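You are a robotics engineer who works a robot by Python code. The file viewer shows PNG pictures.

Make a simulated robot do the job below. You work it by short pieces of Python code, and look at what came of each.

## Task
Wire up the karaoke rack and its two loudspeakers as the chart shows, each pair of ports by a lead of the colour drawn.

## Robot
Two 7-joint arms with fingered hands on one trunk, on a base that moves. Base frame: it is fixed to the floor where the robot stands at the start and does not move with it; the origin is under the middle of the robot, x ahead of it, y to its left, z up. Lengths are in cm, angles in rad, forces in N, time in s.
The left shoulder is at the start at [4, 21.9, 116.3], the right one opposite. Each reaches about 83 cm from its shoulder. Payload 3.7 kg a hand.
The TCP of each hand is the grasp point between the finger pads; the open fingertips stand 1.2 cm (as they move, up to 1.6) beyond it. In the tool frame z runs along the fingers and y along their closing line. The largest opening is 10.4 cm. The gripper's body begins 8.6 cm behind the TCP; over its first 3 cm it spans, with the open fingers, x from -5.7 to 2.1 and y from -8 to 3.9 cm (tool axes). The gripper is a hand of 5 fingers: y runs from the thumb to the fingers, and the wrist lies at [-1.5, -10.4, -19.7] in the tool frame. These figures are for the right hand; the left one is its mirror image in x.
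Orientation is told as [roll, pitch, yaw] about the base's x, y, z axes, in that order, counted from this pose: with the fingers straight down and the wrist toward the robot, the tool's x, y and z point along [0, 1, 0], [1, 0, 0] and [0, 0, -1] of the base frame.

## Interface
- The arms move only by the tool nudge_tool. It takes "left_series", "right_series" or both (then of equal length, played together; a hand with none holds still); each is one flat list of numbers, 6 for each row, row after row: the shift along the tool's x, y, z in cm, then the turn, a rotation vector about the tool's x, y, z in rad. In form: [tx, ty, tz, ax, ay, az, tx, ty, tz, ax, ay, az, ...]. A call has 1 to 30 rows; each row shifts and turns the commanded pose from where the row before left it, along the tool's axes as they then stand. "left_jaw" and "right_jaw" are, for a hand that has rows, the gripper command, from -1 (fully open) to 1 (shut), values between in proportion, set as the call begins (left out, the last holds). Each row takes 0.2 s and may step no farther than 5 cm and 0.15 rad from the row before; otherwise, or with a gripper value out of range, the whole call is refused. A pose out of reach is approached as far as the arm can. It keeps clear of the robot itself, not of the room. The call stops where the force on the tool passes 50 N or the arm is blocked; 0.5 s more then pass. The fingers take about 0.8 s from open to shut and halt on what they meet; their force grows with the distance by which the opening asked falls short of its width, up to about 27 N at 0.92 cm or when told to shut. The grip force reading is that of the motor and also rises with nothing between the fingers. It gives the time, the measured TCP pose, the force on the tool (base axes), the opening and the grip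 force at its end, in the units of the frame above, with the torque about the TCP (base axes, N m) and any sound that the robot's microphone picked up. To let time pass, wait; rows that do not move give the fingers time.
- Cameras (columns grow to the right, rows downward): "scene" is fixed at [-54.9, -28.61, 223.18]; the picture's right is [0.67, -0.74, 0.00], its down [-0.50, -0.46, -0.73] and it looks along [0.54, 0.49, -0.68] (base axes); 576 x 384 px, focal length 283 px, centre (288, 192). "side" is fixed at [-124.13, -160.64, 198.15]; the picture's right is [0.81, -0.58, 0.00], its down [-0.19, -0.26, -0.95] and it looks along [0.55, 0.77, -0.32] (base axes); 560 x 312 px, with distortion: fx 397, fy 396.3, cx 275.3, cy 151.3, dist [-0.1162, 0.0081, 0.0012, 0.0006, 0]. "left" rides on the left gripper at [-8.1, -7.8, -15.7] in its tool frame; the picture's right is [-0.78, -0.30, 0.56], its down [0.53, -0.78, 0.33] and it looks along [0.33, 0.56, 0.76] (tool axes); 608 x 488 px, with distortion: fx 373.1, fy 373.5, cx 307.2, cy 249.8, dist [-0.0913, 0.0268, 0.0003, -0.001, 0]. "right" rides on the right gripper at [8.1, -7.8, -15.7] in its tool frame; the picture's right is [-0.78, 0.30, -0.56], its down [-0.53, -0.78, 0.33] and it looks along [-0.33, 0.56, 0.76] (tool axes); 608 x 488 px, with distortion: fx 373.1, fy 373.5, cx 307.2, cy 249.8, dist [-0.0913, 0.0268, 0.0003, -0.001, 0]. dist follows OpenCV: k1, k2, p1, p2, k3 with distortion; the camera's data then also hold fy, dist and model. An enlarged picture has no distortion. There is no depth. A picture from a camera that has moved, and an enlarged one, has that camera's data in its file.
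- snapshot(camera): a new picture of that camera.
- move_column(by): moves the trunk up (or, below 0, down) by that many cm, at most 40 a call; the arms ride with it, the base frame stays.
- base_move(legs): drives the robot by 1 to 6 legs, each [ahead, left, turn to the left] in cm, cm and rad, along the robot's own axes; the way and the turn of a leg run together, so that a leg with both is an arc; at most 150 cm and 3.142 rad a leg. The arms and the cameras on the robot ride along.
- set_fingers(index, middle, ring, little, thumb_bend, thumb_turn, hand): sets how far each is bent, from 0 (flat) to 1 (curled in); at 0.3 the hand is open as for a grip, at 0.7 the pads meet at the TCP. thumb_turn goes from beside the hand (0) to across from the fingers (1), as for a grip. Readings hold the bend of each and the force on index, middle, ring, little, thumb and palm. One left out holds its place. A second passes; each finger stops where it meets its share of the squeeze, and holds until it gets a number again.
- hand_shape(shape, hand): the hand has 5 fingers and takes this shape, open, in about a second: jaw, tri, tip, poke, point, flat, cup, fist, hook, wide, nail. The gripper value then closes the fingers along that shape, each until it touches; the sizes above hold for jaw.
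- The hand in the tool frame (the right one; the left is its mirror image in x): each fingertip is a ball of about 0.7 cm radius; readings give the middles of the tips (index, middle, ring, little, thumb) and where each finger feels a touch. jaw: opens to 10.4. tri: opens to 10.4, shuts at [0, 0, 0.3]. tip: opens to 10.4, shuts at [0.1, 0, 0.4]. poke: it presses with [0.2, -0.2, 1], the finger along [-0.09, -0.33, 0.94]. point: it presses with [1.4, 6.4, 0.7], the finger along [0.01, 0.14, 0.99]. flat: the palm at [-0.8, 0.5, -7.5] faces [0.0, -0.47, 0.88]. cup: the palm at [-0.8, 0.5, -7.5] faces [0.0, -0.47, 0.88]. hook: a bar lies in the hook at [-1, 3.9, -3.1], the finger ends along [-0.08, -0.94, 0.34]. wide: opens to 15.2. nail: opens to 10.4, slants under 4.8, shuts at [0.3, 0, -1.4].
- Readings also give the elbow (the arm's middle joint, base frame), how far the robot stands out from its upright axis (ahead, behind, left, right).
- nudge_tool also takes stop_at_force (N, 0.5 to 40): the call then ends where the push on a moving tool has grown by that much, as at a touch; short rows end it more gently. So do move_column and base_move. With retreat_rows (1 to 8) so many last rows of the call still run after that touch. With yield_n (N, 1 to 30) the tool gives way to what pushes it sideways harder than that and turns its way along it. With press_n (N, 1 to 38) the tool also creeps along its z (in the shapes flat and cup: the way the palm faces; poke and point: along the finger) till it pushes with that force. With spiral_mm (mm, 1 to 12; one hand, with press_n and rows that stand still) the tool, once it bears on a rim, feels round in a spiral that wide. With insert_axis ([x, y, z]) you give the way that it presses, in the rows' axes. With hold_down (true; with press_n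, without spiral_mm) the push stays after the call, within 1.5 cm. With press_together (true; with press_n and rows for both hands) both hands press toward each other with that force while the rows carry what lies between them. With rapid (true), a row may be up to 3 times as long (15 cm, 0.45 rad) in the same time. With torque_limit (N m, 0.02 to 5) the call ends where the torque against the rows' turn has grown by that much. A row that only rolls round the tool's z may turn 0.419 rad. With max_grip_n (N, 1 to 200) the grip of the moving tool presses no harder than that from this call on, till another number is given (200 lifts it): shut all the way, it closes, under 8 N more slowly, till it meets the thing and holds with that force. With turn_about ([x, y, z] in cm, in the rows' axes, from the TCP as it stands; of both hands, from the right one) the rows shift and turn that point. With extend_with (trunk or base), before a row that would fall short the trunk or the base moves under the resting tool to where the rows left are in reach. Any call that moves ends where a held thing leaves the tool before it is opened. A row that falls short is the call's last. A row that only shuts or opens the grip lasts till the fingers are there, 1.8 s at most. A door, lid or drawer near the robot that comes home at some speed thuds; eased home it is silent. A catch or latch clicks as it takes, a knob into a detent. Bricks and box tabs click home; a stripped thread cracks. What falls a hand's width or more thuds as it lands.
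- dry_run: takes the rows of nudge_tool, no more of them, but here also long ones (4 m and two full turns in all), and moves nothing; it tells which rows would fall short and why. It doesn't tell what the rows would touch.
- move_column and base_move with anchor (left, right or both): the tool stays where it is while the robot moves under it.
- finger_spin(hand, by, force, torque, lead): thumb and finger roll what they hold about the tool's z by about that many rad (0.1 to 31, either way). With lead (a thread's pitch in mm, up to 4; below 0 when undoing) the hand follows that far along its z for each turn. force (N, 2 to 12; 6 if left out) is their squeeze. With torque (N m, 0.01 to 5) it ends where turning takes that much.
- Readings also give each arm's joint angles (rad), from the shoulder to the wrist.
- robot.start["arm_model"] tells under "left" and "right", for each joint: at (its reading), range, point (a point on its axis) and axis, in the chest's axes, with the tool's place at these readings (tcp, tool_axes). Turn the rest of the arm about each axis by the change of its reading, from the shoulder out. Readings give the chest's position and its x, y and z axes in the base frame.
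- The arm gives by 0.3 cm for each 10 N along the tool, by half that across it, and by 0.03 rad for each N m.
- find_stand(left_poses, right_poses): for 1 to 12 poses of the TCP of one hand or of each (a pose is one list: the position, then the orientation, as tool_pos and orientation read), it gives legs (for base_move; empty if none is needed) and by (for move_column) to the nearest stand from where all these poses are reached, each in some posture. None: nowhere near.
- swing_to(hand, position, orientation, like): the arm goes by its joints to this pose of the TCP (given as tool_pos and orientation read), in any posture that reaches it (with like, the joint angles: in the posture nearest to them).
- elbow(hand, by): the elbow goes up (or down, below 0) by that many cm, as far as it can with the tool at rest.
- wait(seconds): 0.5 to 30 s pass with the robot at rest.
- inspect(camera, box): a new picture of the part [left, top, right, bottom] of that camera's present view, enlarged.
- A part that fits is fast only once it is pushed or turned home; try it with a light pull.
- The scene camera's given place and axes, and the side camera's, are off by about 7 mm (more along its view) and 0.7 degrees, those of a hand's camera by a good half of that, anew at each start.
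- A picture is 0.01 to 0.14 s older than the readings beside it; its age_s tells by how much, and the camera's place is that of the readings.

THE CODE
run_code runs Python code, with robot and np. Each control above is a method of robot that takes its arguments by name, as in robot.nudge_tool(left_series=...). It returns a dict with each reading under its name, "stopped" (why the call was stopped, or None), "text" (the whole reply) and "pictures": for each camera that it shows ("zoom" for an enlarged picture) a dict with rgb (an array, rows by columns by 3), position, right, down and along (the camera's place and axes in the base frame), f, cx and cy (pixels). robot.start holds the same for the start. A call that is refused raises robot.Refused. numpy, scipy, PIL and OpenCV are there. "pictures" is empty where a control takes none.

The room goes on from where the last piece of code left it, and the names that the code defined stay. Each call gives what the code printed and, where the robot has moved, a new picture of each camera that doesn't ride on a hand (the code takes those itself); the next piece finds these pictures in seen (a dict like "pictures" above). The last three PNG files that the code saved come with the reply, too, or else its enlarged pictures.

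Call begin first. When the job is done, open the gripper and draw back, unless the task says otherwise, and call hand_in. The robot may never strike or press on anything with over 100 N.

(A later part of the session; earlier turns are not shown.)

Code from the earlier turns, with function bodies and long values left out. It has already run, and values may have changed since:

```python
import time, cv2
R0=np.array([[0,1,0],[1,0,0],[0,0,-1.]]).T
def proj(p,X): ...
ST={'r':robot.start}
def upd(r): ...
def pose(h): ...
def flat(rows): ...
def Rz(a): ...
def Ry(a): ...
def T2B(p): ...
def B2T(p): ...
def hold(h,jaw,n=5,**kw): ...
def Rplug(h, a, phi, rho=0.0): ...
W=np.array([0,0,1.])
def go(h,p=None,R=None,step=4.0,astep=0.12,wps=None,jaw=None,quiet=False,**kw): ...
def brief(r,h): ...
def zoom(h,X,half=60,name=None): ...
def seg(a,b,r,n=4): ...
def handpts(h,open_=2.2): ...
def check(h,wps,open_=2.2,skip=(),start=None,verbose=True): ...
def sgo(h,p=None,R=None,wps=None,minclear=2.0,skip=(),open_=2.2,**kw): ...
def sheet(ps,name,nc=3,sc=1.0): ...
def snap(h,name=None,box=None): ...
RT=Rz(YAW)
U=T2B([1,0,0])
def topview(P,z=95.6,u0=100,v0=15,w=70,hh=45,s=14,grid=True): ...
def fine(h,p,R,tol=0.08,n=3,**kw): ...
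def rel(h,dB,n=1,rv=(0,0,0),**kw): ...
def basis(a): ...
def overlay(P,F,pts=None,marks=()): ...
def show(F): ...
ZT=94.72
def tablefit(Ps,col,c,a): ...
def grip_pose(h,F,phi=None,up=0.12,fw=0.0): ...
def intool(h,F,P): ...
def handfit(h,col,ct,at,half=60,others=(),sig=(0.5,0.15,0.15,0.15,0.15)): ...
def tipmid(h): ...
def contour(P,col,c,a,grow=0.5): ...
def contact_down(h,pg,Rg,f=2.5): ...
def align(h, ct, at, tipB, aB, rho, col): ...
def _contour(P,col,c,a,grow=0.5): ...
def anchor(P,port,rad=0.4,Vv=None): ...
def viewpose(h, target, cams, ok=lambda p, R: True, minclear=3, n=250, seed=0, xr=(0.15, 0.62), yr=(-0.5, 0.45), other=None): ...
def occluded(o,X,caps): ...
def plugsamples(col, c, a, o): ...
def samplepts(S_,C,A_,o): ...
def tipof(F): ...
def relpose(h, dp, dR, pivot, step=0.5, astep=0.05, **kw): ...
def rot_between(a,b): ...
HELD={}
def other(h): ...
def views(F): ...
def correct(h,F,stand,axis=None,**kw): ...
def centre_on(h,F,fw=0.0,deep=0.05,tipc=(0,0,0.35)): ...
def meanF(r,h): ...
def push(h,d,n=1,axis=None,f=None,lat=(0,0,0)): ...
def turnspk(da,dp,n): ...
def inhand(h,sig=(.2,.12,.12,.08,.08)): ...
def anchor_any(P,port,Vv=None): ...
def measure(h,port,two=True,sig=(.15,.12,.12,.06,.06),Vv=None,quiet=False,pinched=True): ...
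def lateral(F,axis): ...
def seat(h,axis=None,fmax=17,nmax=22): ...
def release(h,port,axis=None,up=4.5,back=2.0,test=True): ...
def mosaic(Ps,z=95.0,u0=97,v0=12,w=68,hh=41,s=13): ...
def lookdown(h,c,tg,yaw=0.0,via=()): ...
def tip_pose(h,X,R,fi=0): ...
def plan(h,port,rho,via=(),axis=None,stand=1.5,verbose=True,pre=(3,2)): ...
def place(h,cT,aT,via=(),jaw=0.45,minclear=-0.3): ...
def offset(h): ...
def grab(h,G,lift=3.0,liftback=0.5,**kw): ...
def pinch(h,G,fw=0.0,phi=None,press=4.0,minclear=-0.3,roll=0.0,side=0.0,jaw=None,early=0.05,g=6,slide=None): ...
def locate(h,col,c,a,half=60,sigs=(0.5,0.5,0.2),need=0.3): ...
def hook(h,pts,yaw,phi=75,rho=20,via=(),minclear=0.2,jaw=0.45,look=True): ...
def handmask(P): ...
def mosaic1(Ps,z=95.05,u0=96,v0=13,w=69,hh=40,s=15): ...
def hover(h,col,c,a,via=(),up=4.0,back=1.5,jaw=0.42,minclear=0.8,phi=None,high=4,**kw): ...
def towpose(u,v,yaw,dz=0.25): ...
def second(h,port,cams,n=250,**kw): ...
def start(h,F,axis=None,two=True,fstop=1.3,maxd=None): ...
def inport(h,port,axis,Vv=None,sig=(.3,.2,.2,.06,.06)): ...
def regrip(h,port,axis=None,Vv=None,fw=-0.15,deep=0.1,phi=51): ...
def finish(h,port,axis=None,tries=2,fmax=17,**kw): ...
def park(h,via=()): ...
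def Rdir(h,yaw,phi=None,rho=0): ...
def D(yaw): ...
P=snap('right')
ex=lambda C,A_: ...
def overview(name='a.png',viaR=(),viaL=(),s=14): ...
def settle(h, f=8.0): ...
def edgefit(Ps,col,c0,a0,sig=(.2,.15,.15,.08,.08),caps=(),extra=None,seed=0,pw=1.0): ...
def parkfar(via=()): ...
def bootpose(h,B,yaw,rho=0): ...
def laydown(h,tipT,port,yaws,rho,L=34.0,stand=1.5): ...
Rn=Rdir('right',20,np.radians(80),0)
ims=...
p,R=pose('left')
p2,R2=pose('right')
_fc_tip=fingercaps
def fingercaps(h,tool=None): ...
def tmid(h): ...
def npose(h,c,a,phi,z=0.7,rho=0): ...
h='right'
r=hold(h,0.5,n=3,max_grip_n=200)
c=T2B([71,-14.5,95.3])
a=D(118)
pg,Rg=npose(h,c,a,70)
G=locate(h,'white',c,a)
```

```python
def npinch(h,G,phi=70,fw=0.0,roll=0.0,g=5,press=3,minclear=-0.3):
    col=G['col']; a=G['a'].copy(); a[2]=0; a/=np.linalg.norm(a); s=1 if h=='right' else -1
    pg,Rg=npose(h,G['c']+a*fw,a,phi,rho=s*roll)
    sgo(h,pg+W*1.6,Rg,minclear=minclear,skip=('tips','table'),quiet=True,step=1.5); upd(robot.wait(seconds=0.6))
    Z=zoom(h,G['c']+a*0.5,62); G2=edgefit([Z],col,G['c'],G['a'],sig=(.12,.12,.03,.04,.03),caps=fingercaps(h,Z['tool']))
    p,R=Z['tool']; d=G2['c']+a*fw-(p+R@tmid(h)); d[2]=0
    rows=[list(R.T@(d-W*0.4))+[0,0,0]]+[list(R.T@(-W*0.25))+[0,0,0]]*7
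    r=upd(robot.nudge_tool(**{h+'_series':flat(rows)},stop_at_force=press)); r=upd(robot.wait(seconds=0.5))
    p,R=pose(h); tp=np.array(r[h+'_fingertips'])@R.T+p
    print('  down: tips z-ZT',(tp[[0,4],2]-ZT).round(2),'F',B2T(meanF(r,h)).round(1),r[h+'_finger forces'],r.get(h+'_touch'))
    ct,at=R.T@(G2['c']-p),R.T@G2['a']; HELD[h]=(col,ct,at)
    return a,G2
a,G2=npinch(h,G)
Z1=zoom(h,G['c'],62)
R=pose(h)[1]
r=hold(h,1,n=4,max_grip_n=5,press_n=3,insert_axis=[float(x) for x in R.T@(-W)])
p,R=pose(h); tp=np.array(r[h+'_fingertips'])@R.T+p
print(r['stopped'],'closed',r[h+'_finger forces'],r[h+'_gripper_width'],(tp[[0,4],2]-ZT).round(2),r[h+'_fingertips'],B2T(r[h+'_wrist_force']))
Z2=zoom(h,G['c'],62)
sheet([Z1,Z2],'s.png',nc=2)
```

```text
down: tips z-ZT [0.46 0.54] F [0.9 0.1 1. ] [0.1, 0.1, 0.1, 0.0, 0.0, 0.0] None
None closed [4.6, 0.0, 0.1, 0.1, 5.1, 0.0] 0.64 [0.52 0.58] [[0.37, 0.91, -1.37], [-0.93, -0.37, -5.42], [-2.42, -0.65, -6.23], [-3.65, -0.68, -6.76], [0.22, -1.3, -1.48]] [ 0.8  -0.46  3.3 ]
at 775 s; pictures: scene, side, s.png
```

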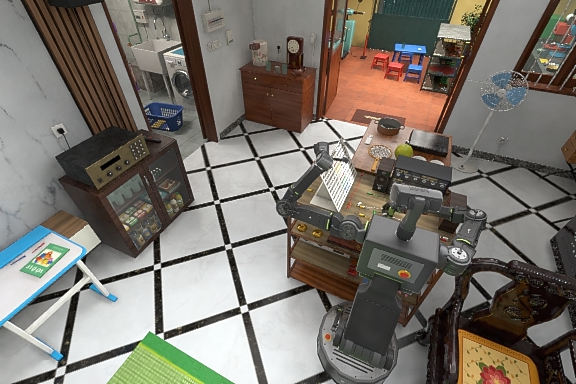

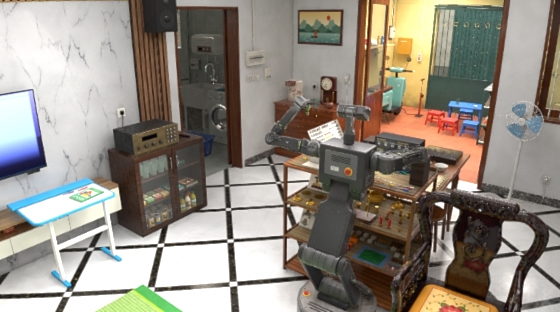

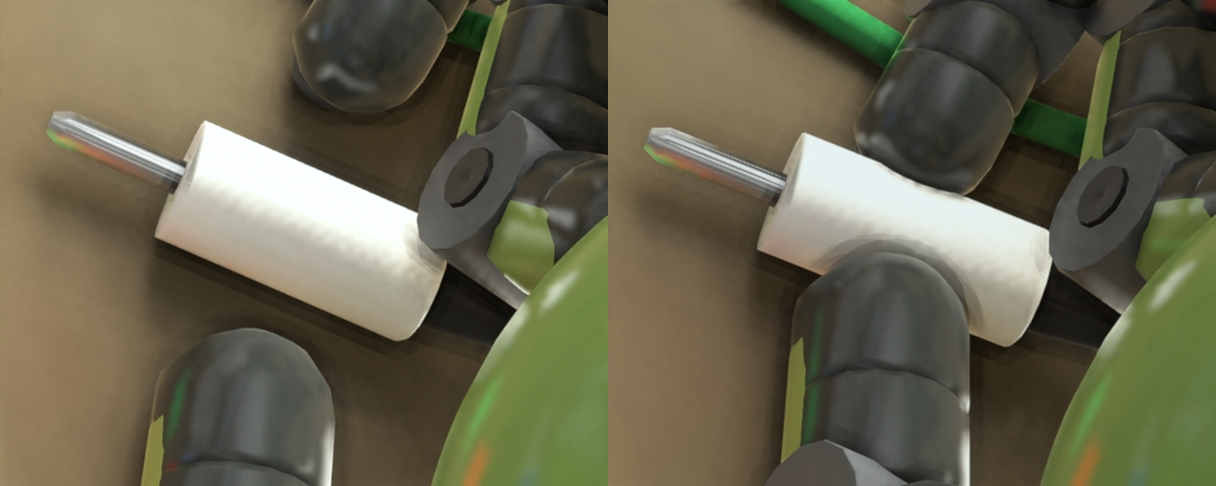

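```python
col,ct,at=HELD[h]; ct[1]=tmid(h)[1]+0.03; HELD[h]=(col,ct,at)
r=rel(h,W*1.6,2); upd(robot.wait(seconds=0.5)); ims=[]
F=inhand(h); print('  offset down/ahead %.2f %.2f'%offset(h)); ims.append(overlay(F['Z'],F))
for g in (10,18,200):
    r=hold(h,1,n=3,max_grip_n=g); r=upd(robot.wait(seconds=1.0)); print(g,r[h+'_finger forces'],r[h+'_gripper_width'],r[h+'_finger_force'])
    F=inhand(h); print('  offset down/ahead %.2f %.2f'%offset(h)); ims.append(overlay(F['Z'],F))
    if r[h+'_finger forces'][0]<1: break
sheet(ims,'s.png',nc=2)
```

```text
held 4.1 4.2 ct [ 0.31 -0.2  -1.37] at [ 0.94 -0.05  0.33] [(0.45, 87)] tips [0.38, 0.96, -1.32] [0.22, -1.3, -1.48]
  offset down/ahead 0.02 0.02
10 [8.3, 0.1, 0.0, 0.0, 8.3, 0.0] 0.45 10.0
  held 8.3 8.3 ct [ 0.37 -0.21 -1.35] at [ 0.96 -0.12  0.27] [(0.45, 82)] tips [0.47, 0.81, -1.29] [0.22, -1.3, -1.48]
  offset down/ahead 0.02 0.03
18 [16.1, 0.0, 0.0, 0.1, 16.3, 0.1] 0.43 18.3
  held 16.1 16.3 ct [ 0.33 -0.21 -1.38] at [ 0.96 -0.03  0.27] [(0.47, 83)] tips [0.42, 0.81, -1.36] [0.34, -1.18, -1.43]
  offset down/ahead 0.03 -0.04
200 [24.7, 0.1, 0.1, 0.0, 24.1, 0.0] 0.38 26.8
  held 24.7 24.1 ct [ 0.35 -0.21 -1.39] at [ 0.96 -0.02  0.28] [(0.45, 82)] tips [0.42, 0.81, -1.36] [0.34, -1.18, -1.43]
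  offset down/ahead 0.02 -0.03
at 782 s; pictures: scene, side, s.png
```

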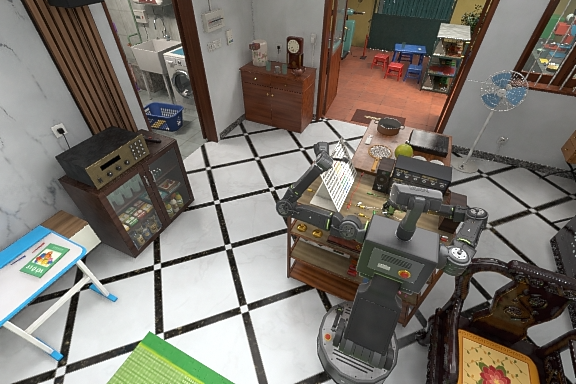

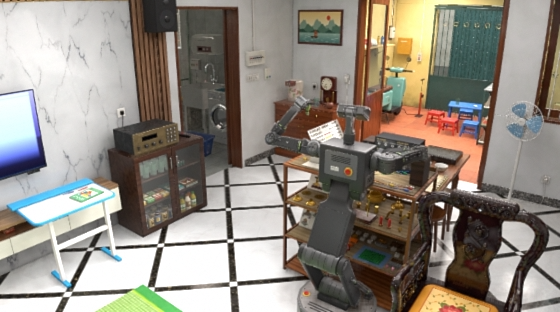

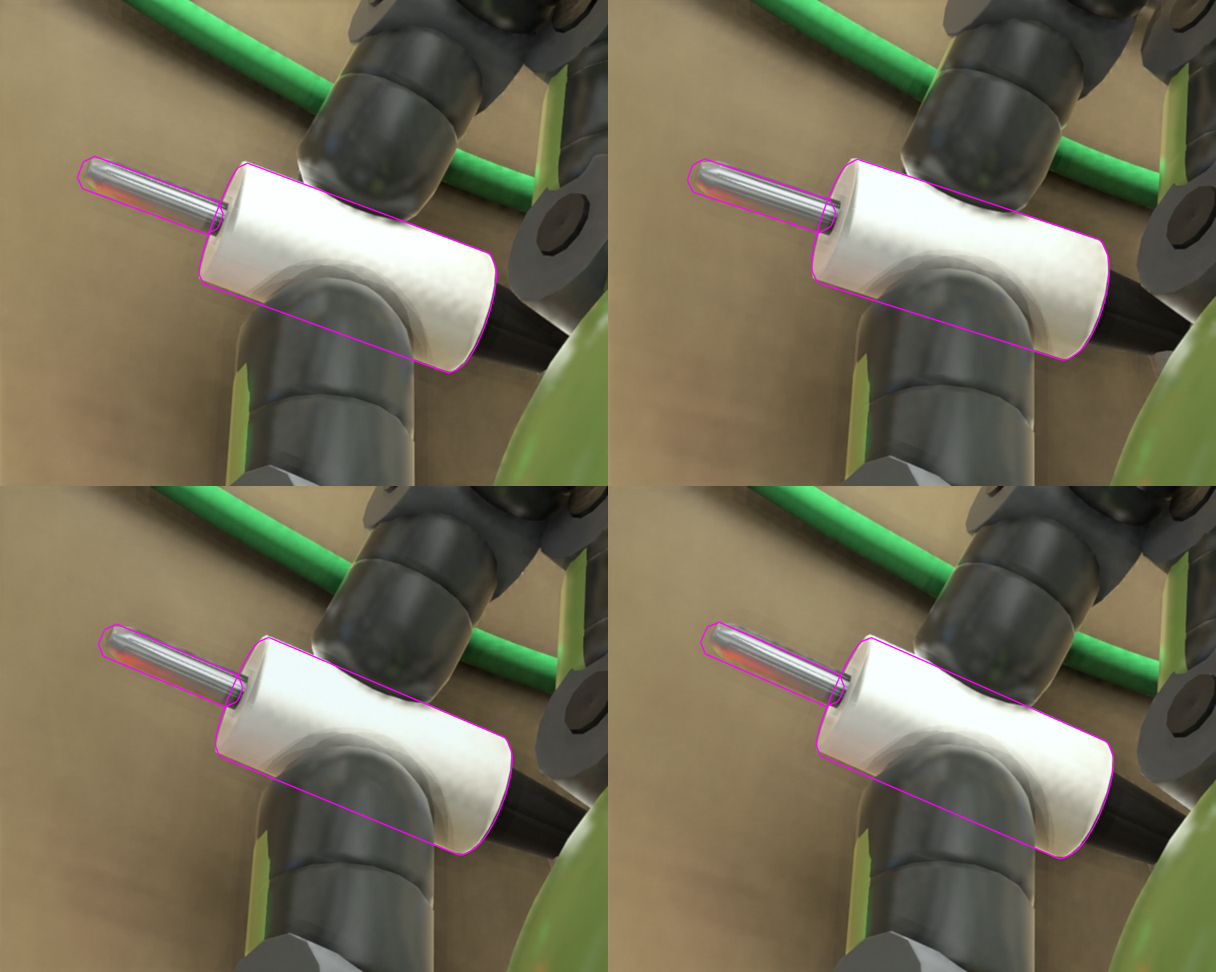

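```python
r=hold(h,1,n=2,max_grip_n=6)
r=rel(h,-W*1.8,6,stop_at_force=2.0); r=hold(h,0.5,n=3,max_grip_n=200); r=rel(h,W*3-a*0.8-pose(h)[1][:,1]*1.0,3); upd(robot.wait(seconds=0.5))
G=locate(h,'white',G['c'],G['a'])
a,G2=npinch(h,G,phi=59,fw=-0.4)
Z1=zoom(h,G['c'],90)
print(ST['r'][h+'_bend'],ST['r'][h+'_fingertips'])
sheet([Z1,snap(h)],'s.png',nc=2)
```

```text
white c [ 70.84 -14.3   95.3 ] yaw 119.6 pitch 0.5 r 0.600 L 2.610 [(0.55, 103)]
  down: tips z-ZT [0.38 0.54] F [-0.3 -0.3  1.6] [0.4, 0.0, 0.0, 0.0, 0.0, 0.0] [[-0.16, 1.47, -0.62], None, None, None, None]
[0.71, 0.93, 0.95, 0.96, 0.5, 1.0] [[0.18, 1.96, -1.35], [-0.88, -0.41, -4.7], [-2.54, -0.66, -5.52], [-3.7, -0.69, -6.24], [0.24, -2.08, -1.5]]
at 792 s; pictures: scene, side, s.png
```

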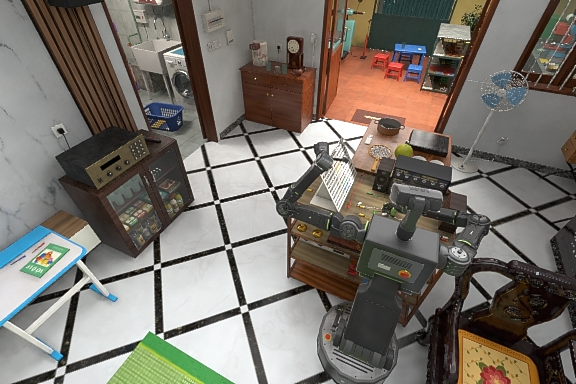

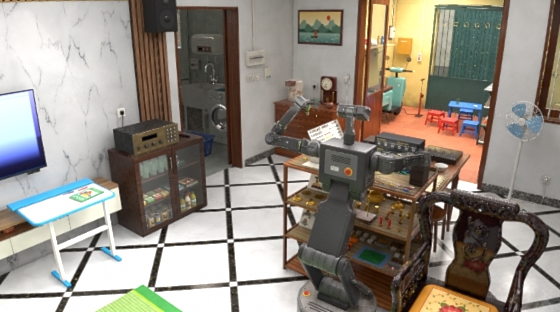

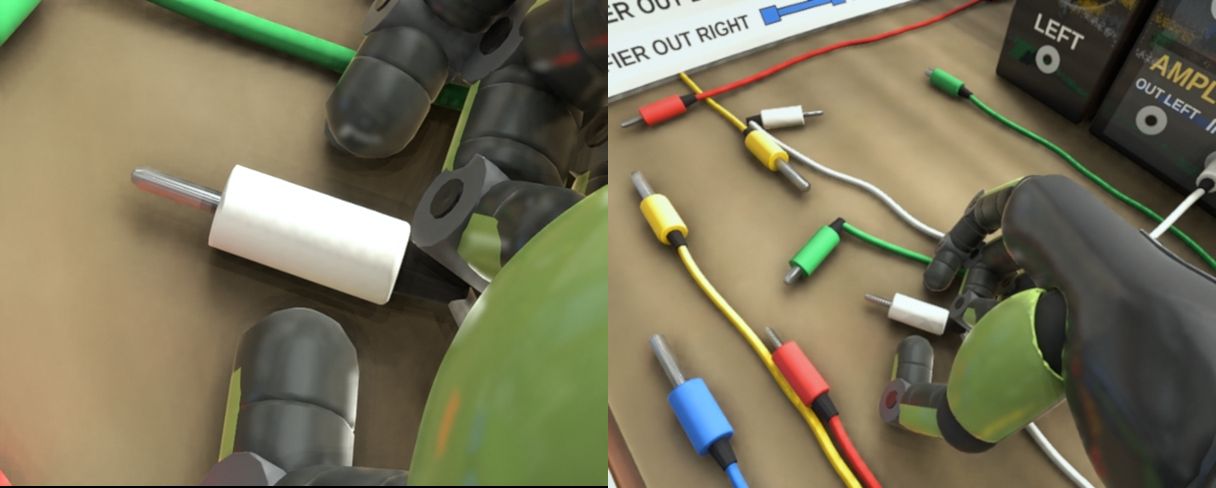

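```python
def nclose(h,g=5,press=3):
    R=pose(h)[1]
    r=hold(h,1,n=4,max_grip_n=g,press_n=press,insert_axis=[float(x) for x in R.T@(-W)])
    p,R=pose(h); tp=np.array(r[h+'_fingertips'])@R.T+p
    print('  closed',r['stopped'] or '',r[h+'_finger forces'],r[h+'_gripper_width'],(tp[[0,4],2]-ZT).round(2))
    col,ct,at=HELD[h]; ct=ct.copy(); ct[1]=tmid(h)[1]+0.03; HELD[h]=(col,ct,at); return r
nclose(h)
r=rel(h,W*1.6,2); upd(robot.wait(seconds=0.5)); ims=[]
F=inhand(h); print('  offset down/ahead %.2f %.2f'%offset(h)); ims.append(overlay(F['Z'],F))
for g in (10,18,200):
    r=hold(h,1,n=3,max_grip_n=g); r=upd(robot.wait(seconds=1.0)); print(g,r[h+'_finger forces'],r[h+'_gripper_width'],r[h+'_finger_force'])
    F=inhand(h); print('  offset down/ahead %.2f %.2f'%offset(h),'phi %.1f'%np.degrees(np.arctan2(abs(HELD[h][2][0]),HELD[h][2][2]))); ims.append(overlay(F['Z'],F))
    if r[h+'_finger forces'][0]<1: break
sheet(ims,'s.png',nc=2)
```

```text
closed  [10.1, 0.0, 0.0, 0.1, 11.4, 0.1] 0.26 [0.56 0.55]
  held 6.8 6.6 ct [ 0.66 -0.52 -1.17] at [ 0.83 -0.02  0.55] [(0.47, 85)] tips [0.42, 0.62, -1.18] [0.32, -1.53, -1.35]
  offset down/ahead -0.08 0.29
10 [7.7, 0.0, 0.1, 0.0, 7.7, 0.0] 0.1 4.6
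  held 7.7 7.7 ct [ 0.68 -0.52 -1.18] at [ 0.84 -0.01  0.54] [(0.46, 87)] tips [0.42, 0.62, -1.18] [0.32, -1.53, -1.35]
  offset down/ahead -0.10 0.30 phi 57.3
18 [11.3, 0.0, 0.0, 0.1, 10.7, 0.1] 0.08 8.6
  held 11.3 10.7 ct [ 0.7  -0.43 -0.98] at [ 0.89 -0.15  0.42] [(0.5, 82)] tips [0.56, 0.59, -1.18] [0.32, -1.53, -1.35]
  offset down/ahead 0.15 0.34 phi 64.9
200 [14.0, 0.0, 0.0, 0.1, 14.2, 0.1] 0.07 11.8
  held 14.0 14.2 ct [ 0.71 -0.38 -0.95] at [0.95 0.01 0.32] [(0.51, 80)] tips [0.39, 0.56, -1.13] [0.57, -1.4, -1.32]
  offset down/ahead 0.18 0.31 phi 71.0
at 802 s; pictures: scene, side, s.png
```

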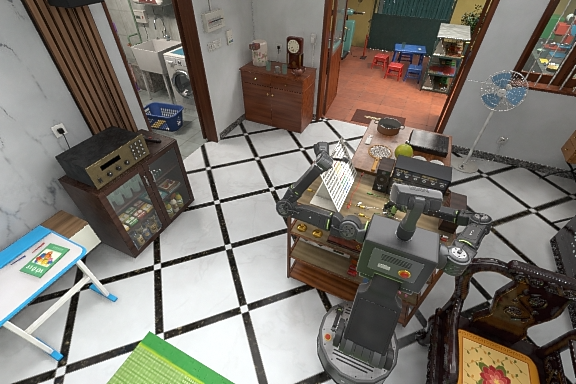

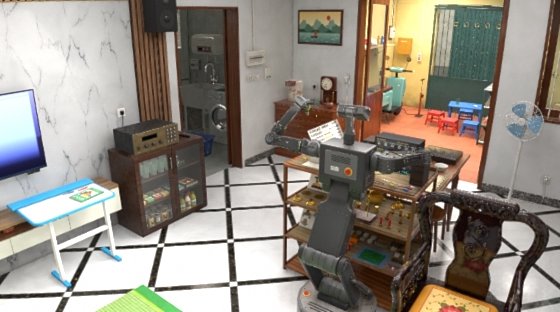

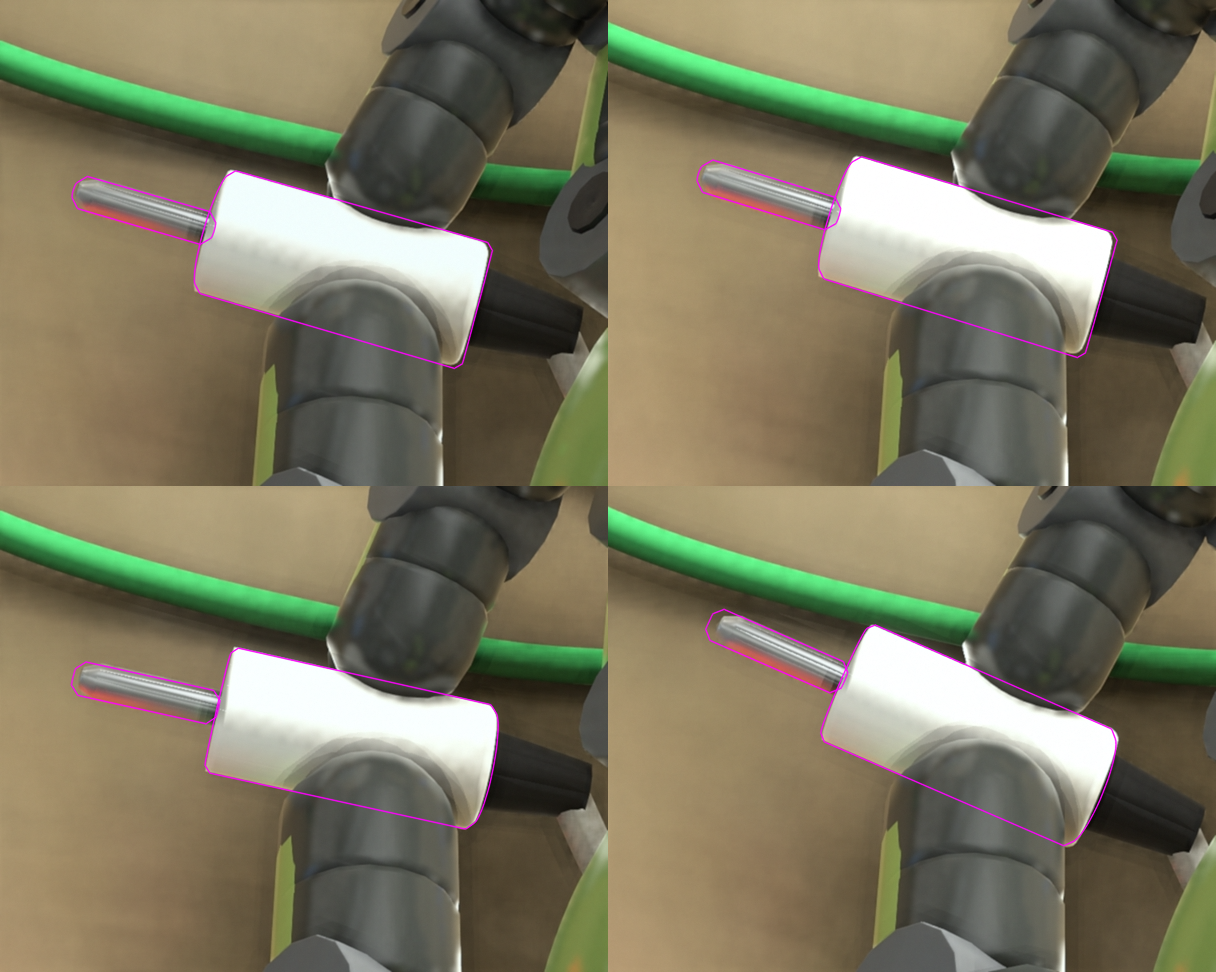

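```python
r=rel(h,W*2.5,2); upd(robot.wait(seconds=0.5))
p,R=pose(h); X=p+R@np.array([0,0,-3.]); print(B2T(X))
o=viewpose('left',X,[[64,4,116],[62,0,116],[66,6,118]],n=300,minclear=3.0)
print(len(o))
for x in o[:8]:
    c=check('left',[(T2B([60,8,130]),RT@Rz(0.2)@Ry(-0.3)@R0),(x[1],x[2])],verbose=False); print(c['clear'],c['err'],c['margin'],x[4])
    if c['clear'][0]>2.5 and c['err']<0.3 and c['margin']>0.12:
        go('left',wps=[(T2B([60,8,130]),RT@Rz(0.2)@Ry(-0.3)@R0),(x[1],x[2])],quiet=True); upd(robot.wait(seconds=0.5)); break
ZL=zoom('left',X,130); ZR=zoom('right',X,200)
def drawaxes(P,pts):
    im=np.ascontiguousarray(np.asarray(P['rgb']).copy())
    for q,rad in pts:
        u,v=proj(P,p+R@np.array(q,float)); d=(p+R@np.array(q,float)-P['position'])@P['along']
        cv2.circle(im,(int(u),int(v)),int(P['f']*rad/d),(255,0,255),1)
    return im
tp=np.array(ST['r'][h+'_fingertips']); i,t=tp[0],tp[4]
pts=[(i,0.6),(i+[0.1,1.5,-1.0],0.7),(i+[0.4,2.8,-2.8],0.9),(t,0.65),(t+[0,-1.6,-0.8],0.82),(t+[0,-3.6,-3.4],1.05)]
sheet([drawaxes(ZL,pts),drawaxes(ZR,pts)],'s.png',nc=2)
```

```text
[ 71.59 -15.52 100.4 ]
21
(4.3, 'chart', 'arm', 60) 8.02402758742795e-14 0.2003370782168743 11.882868294136992
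at 807 s; pictures: scene, side, s.png
```

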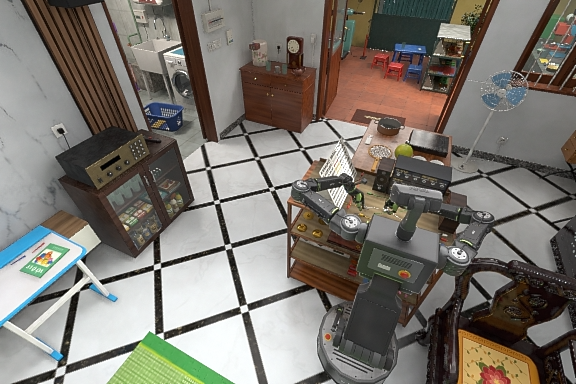

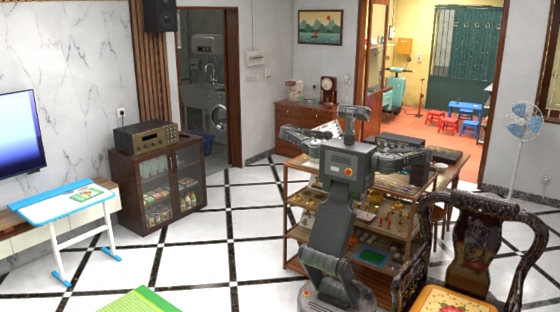

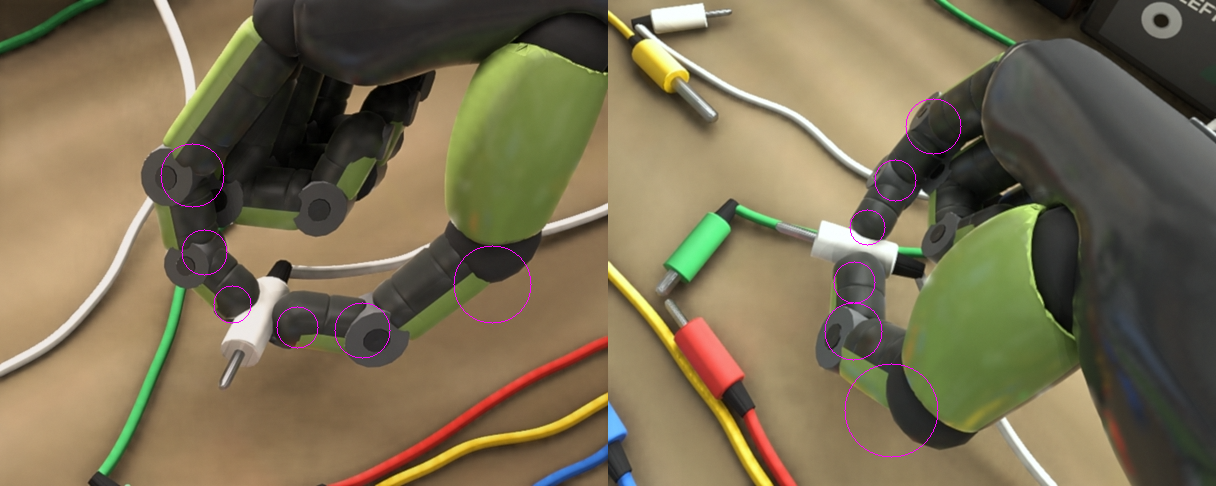

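```python
_hp_tip=handpts
def handpts(h,open_=2.2):
    if ST['r'][h+'_shape']!='nail': return _hp_tip(h,open_)
    o=min(open_,2.0); i=np.array([.3,o-.2,-1.35]); t=np.array([.25,-o,-1.48])
    S_=[list(i)+[.6],list(t)+[.6]]+seg(i,i+[.1,1.6,-.9],.72,3)[1:]+seg(i+[.1,1.6,-.9],[.7,min(i[1]+3.1,4.6),-4.2],.88,3)[1:]+seg([.7,min(i[1]+3.1,4.6),-4.2],[1.2,3,-7.8],1.0)[1:]
    S_+=seg(t,t+[0,-1.9,-.6],.78,3)[1:]+seg(t+[0,-1.9,-.6],[0,-4.9,-5.6],.85)[1:]+seg([0,-4.9,-5.6],[0,-4.5,-9],1.6)[1:]
    for x,z in((-.9,-3.7),(-2.7,-4.2),(-4.2,-5.1)): S_+=seg([x,3,z],[x,0,z],.75,3)+seg([x,3,z],[x-.2,2.8,-8],0.9,3)
    for x in(0.3,-3.5): S_+=seg([x,1.5,-8.5],[x*.5-.7,-5,-13],2.2)
    S_+=seg([-1.5,-6.5,-14.5],[-1.5,-10.4,-19.7],4.2,3)+seg([1,-8,-16.5],[8.1,-7.8,-15.7],1.0)+[[8.5,-8.3,-16.5,2.2]]
    S_=np.array([list(x) for x in S_],float)
    if h=='left': S_[:,0]*=-1
    return S_
def fingercaps(h,tool=None):
    if ST['r'][h+'_shape']!='nail': return _fc_tip(h,tool)
    p,R=tool or pose(h); tp=np.array(ST['r'][h+'_fingertips']); s=1 if h=='right' else -1
    i,t=tp[0],tp[4]; m=np.array([-1.0*s,-0.2,-3.9])
    C=[(i,i+[0.1*s,1.6,-0.9],0.68),(i+[0.1*s,1.6,-0.9],i+[0.4*s,3.1,-2.9],0.9),(t,t+[0,-1.9,-0.6],0.75),(t+[0,-1.9,-0.6],np.array([0,-4.9,-5.6]),1.0),(np.array([0,-4.9,-5.6]),np.array([0,-4.4,-8.5]),1.7),(m,m+[0,3,0],0.7)]
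    return [(p+R@a,p+R@b,r_) for a,b,r_ in C]
r=hold(h,1,n=2,max_grip_n=5)
r=rel(h,-W*3.0,3); r=rel(h,-W*1.4,6,stop_at_force=2.0); r=hold(h,0.5,n=3,max_grip_n=200); r=rel(h,W*3-a*0.8-pose(h)[1][:,1]*1.0,3); upd(robot.wait(seconds=0.5))
G=locate(h,'white',G['c'],G['a'])
pl,Rl=pose('left'); sgo('left',wps=[(T2B([60,8,130]),RT@Rz(0.2)@Ry(-0.3)@R0)],quiet=True); parkfar()
c=T2B([81.5,-28.5,95]); a=D(130); pg,Rg=npose(h,c,a,75)
p,R=pose(h); wps=[(p+W*4,R),(pg+W*6,Rg),(pg+W*3-Rg[:,1]*1.2,Rg)]
check(h,wps,skip=('tips',)); sgo(h,wps=wps,skip=('tips',),quiet=True); upd(robot.wait(seconds=0.5))
P=snap(h); sheet([P,topview(P,z=94.95,u0=91,v0=-18,w=22,hh=18,s=27)],'s.png',nc=2)
```

```text
white c [ 70.51 -14.4   95.33] yaw 120.1 pitch -1.1 r 0.600 L 2.610 [(0.55, 101)]
check right clear (-1.7, 'spkR', 'arm', 62) margin 0.02 err 0.00 q [ 1.36  0.62 -1.44  1.45 -1.58  0.88 -2.98]
Traceback (most recent call last):
  File "code137", line 26, in <module>
    check(h,wps,skip=('tips',)); sgo(h,wps=wps,skip=('tips',),quiet=True); upd(robot.wait(seconds=0.5))
                                 ~~~^^^^^^^^^^^^^^^^^^^^^^^^^^^^^^^^^^^^^
  File "code32", line 50, in sgo
    if c['clear'][0]<minclear or c['err']>0.5: raise RuntimeError('unsafe path %s %s margin %.2f err %.2f q %s'%(h,c['clear'],c['margin'],c['err'],c['end'][2]))
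                                               ^^^^^^^^^^^^^^^^^^^^^^^^^^^^^^^^^^^^^^^^^^^^^^^^^^^^^^^^^^^^^^^^^^^^^^^^^^^^^^^^^^^^^^^^^^^^^^^^^^^^^^^^^^^^^^^^^
RuntimeError: unsafe path right (-1.7, 'spkR', 'arm', 62) margin 0.02 err 0.00 q [ 1.36  0.62 -1.44  1.45 -1.58  0.88 -2.98]
at 817 s; pictures: scene, side, 1092_zoom.png
```

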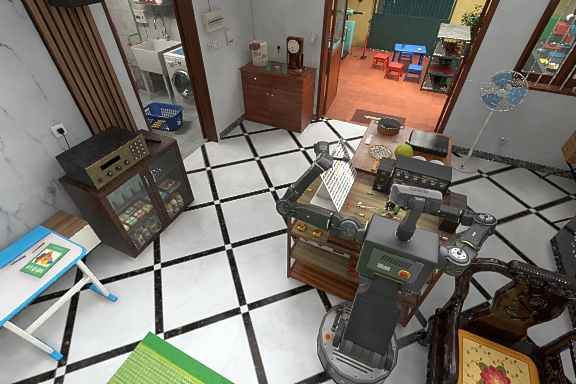

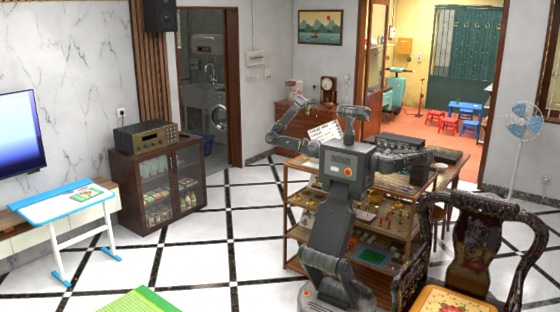

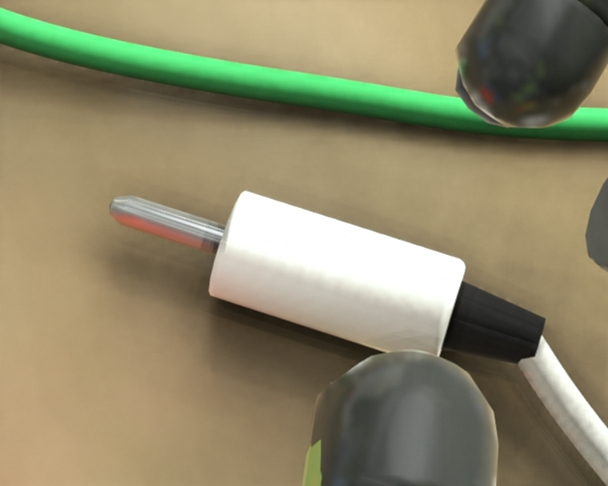

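```python
c=T2B([78.2,-23.5,95]); a=D(112); pg,Rg=npose(h,c,a,78)
p,R=pose(h); wps=[(p+W*3,R),(pg+W*6,Rg),(pg+W*3-Rg[:,1]*1.2,Rg)]
check(h,wps+[(pg,Rg)],skip=('tips','table')); sgo(h,wps=wps,skip=('tips',),quiet=True); upd(robot.wait(seconds=0.5))
P=snap(h); sheet([P,topview(P,z=94.95,u0=87,v0=-12,w=22,hh=18,s=27)],'s.png',nc=2)
```

```text
check right clear (2.7, 'spkR', 'arm', 61) margin 0.71 err 0.00 q [ 1.48  0.51 -1.74  1.65 -2.11  0.81 -2.07]
at 819 s; pictures: scene, side, s.png
```

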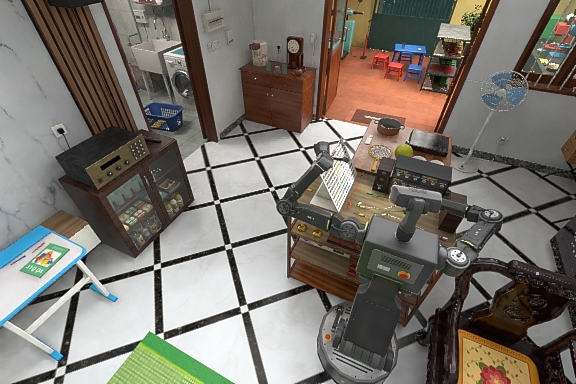

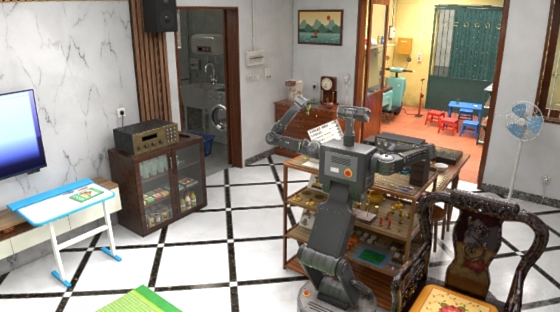

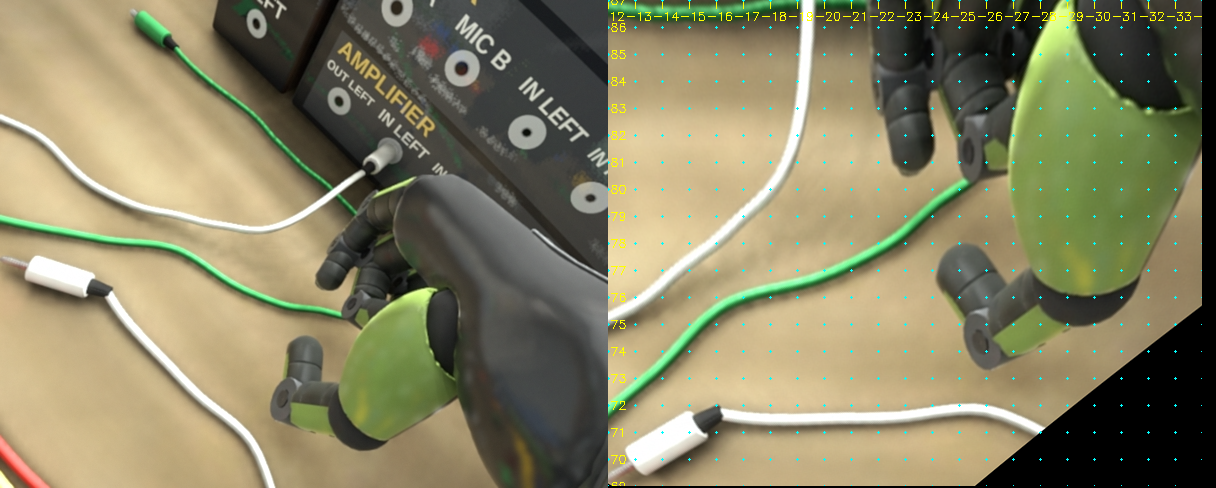

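```python
def ndown(h,c,a,phi=78,roll=1.5,press=3,minclear=-0.3,z=0.7):
    s=1 if h=='right' else -1; pg,Rg=npose(h,c,a,phi,rho=-s*roll,z=z)
    sgo(h,pg+W*1.2,Rg,minclear=minclear,skip=('tips','table'),quiet=True,step=1.5); fine(h,pg+W*1.2,Rg,tol=0.1); upd(robot.wait(seconds=0.5))
    r=rel(h,-W*1.9,7,stop_at_force=press); r=upd(robot.wait(seconds=0.5))
    p,R=pose(h); tp=np.array(r[h+'_fingertips'])@R.T+p
    print('  down: tips z-ZT',(tp[[0,4],2]-ZT).round(2),'F',B2T(meanF(r,h)).round(1),r[h+'_finger forces']); return r
r=hold(h,0.62,n=3); upd(robot.wait(seconds=0.5))
c=T2B([77.6,-21.5,95]); a=D(116); ndown(h,c,a)
nclose(h,g=8)
r=rel(h,W*1.2,2); r=upd(robot.wait(seconds=0.5)); print(r[h+'_finger forces'],r[h+'_gripper_width'],r[h+'_fingertips'])
sheet([zoom(h,c+W,90),snap(h)],'s.png',nc=2)
```

```text
down: tips z-ZT [0.39 0.49] F [-0.   0.4  0.8] [0.0, 0.0, 0.0, 0.0, 0.8, 0.0]
  closed  [0.0, 0.0, 0.0, 0.0, 2.8, 0.0] 0.0 [0.38 0.53]
[0.0, 0.0, 0.0, 0.0, 0.0, 0.0] 0.0 [[0.43, 0.33, -1.35], [-0.89, -0.25, -5.44], [-2.51, -0.55, -6.19], [-3.67, -0.6, -6.65], [0.33, -0.98, -1.56]]
at 830 s; pictures: scene, side, s.png
```

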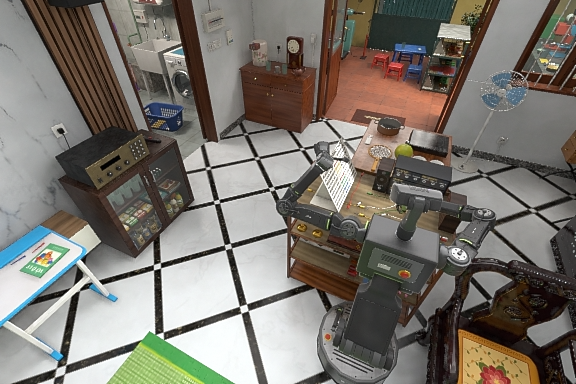

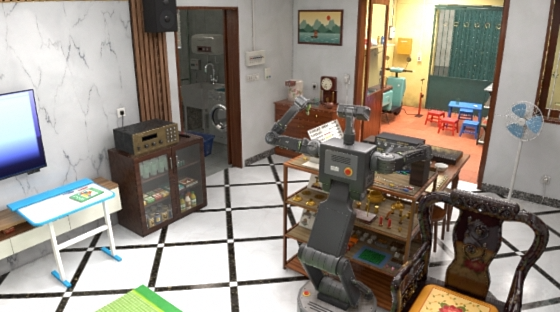

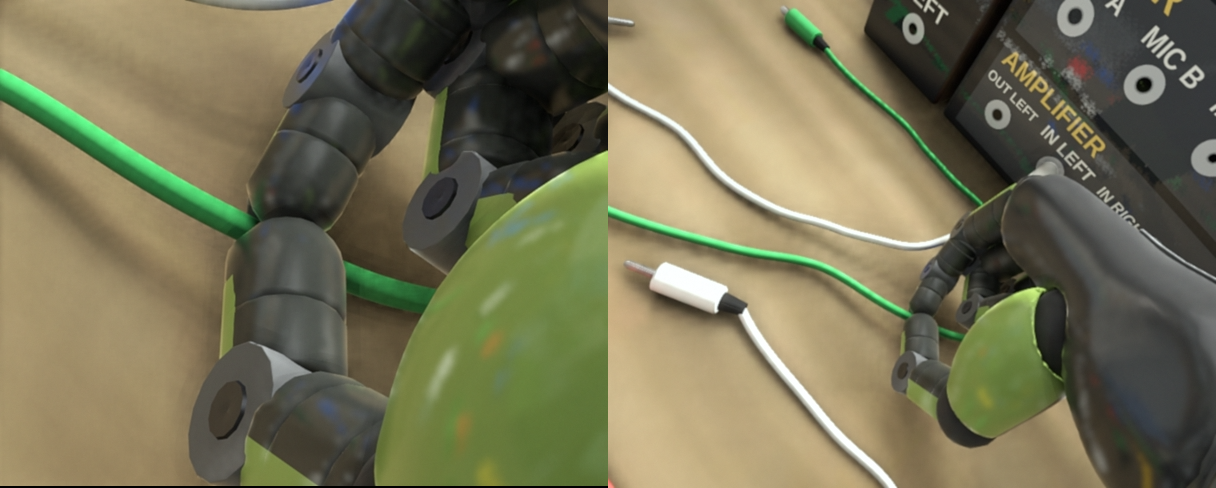

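```python
def nhook(h,pts,yaw,phi=78,via=(),minclear=0.5,roll=0):
    r=hold(h,1,n=3,max_grip_n=8); upd(robot.wait(seconds=0.5)); s=1 if h=='right' else -1
    H=[npose(h,T2B([u,v,95]),D(yaw),phi,z=0.5,rho=s*roll) for u,v in pts]; Rh=H[0][1]; H=[x[0] for x in H]
    c=check(h,list(via)+[(H[0]+W*4,Rh),(H[0],Rh)]+[(x,Rh) for x in H[1:]]+[(H[-1]+W*5,Rh)],skip=('tips','table'),open_=0.8)
    if c['clear'][0]<minclear or c['err']>0.5: raise RuntimeError('unsafe')
    sgo(h,wps=list(via)+[(H[0]+W*4,Rh),(H[0]+W*1.3,Rh)],minclear=minclear,skip=('tips','table'),quiet=True); fine(h,H[0]+W*1.3,Rh,tol=0.1)
    r=rel(h,-W*1.7,6,stop_at_force=2.5); print('  hook dz %.2f'%(r[h+'_tool_pos'][2]-H[0][2]),r[h+'_finger forces'])
    r=rel(h,W*0.08)
    for x0,x1 in zip(H[:-1],H[1:]):
        r=rel(h,x1-x0,int(np.linalg.norm(x1-x0)/0.7)+1,stop_at_force=6)
        if r['stopped']: brief(r,h); break
    r=rel(h,W*5,4); upd(robot.wait(seconds=0.5)); return snap(h)
p,R=pose(h)
P=nhook(h,[(83.3,-26.0),(78,-26.5),(73.8,-26.5)],65,via=[(p+W*3,R)])
P2=lookdown('right',[68,-30,122.],[80,-40,95],-0.2)
sheet([P,topview(P2,z=95.1,u0=92,v0=-5,w=38,hh=30,s=16)],'s.png',nc=2)
```

```text
check right clear (2.8, 'rack', 'hand', 5) margin 0.53 err 0.00 q [ 1.72  0.41 -1.89  1.94 -2.21  1.41 -0.96]
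  hook dz -0.04 [0.1, 0.1, 0.0, 0.0, 1.2, 0.0]
Traceback (most recent call last):
  File "code140", line 16, in <module>
    P2=lookdown('right',[68,-30,122.],[80,-40,95],-0.2)
  File "code82", line 7, in lookdown
    p,R=campose(h,T2B(c),T2B(tg),Rnear=RT@Rz(yaw)@R0); sgo(h,wps=list(via)+[(p,R)],quiet=True); upd(robot.wait(seconds=0.5)); return snap(h)
                                                       ~~~^^^^^^^^^^^^^^^^^^^^^^^^^^^^^^^^^^^^
  File "code32", line 50, in sgo
    if c['clear'][0]<minclear or c['err']>0.5: raise RuntimeError('unsafe path %s %s margin %.2f err %.2f q %s'%(h,c['clear'],c['margin'],c['err'],c['end'][2]))
                                               ^^^^^^^^^^^^^^^^^^^^^^^^^^^^^^^^^^^^^^^^^^^^^^^^^^^^^^^^^^^^^^^^^^^^^^^^^^^^^^^^^^^^^^^^^^^^^^^^^^^^^^^^^^^^^^^^^
RuntimeError: unsafe path right (0.4, 'spkR', 'hand', 39) margin 0.48 err 0.00 q [ 1.79  0.82 -1.73  2.03 -1.92  1.34 -1.63]
at 846 s; pictures: scene, side
```

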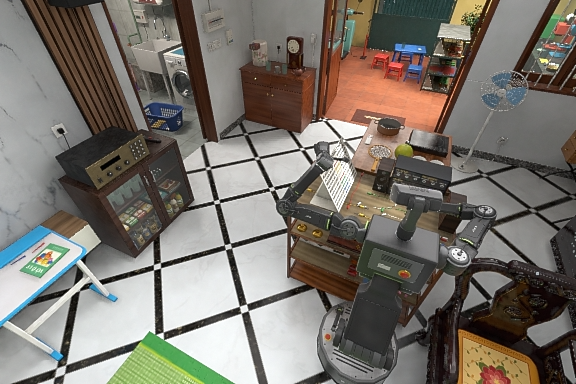

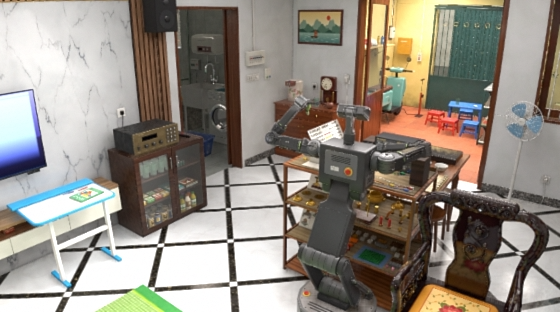

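```python
p,R=pose(h)
P2=lookdown('right',[64,-35,133.],[74,-48,95],-0.2,via=[(p+W*8,R)])
sheet([P,topview(P2,z=95.1,u0=92,v0=-5,w=38,hh=30,s=16)],'s.png',nc=2)
```

```text
at 849 s; pictures: scene, side, s.png
```

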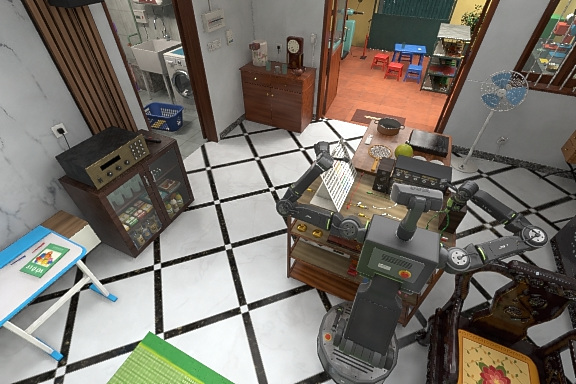

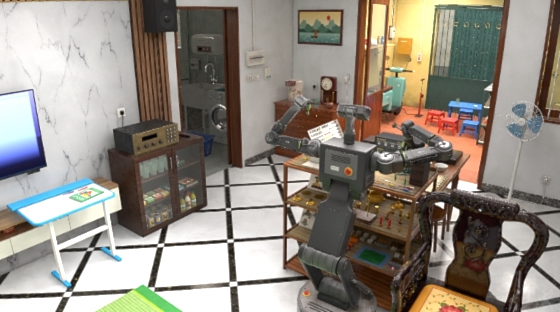

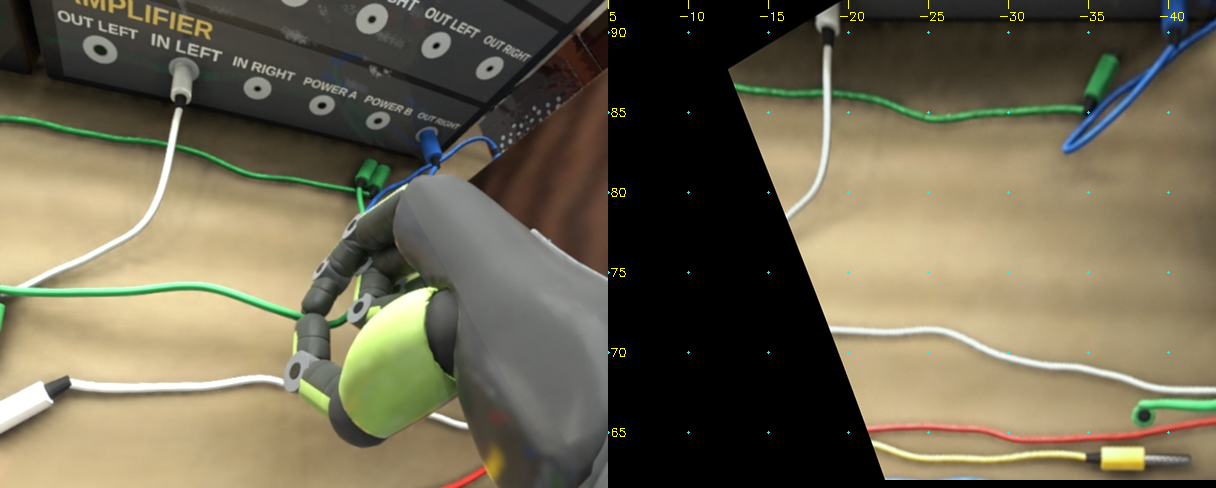

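```python
p,R=pose(h); print(B2T(p),ST['r'][h+'_finger forces'])
sheet([snap(h),zoom('scene',p-W*10,50),zoom('side',p-W*10,50),snap('left')],'s.png',nc=2)
```

```text
[ 65.17 -41.92 114.84] [0.0, 0.0, 0.0, 0.0, 0.1, 0.0]
at 852 s; pictures: s.png
```

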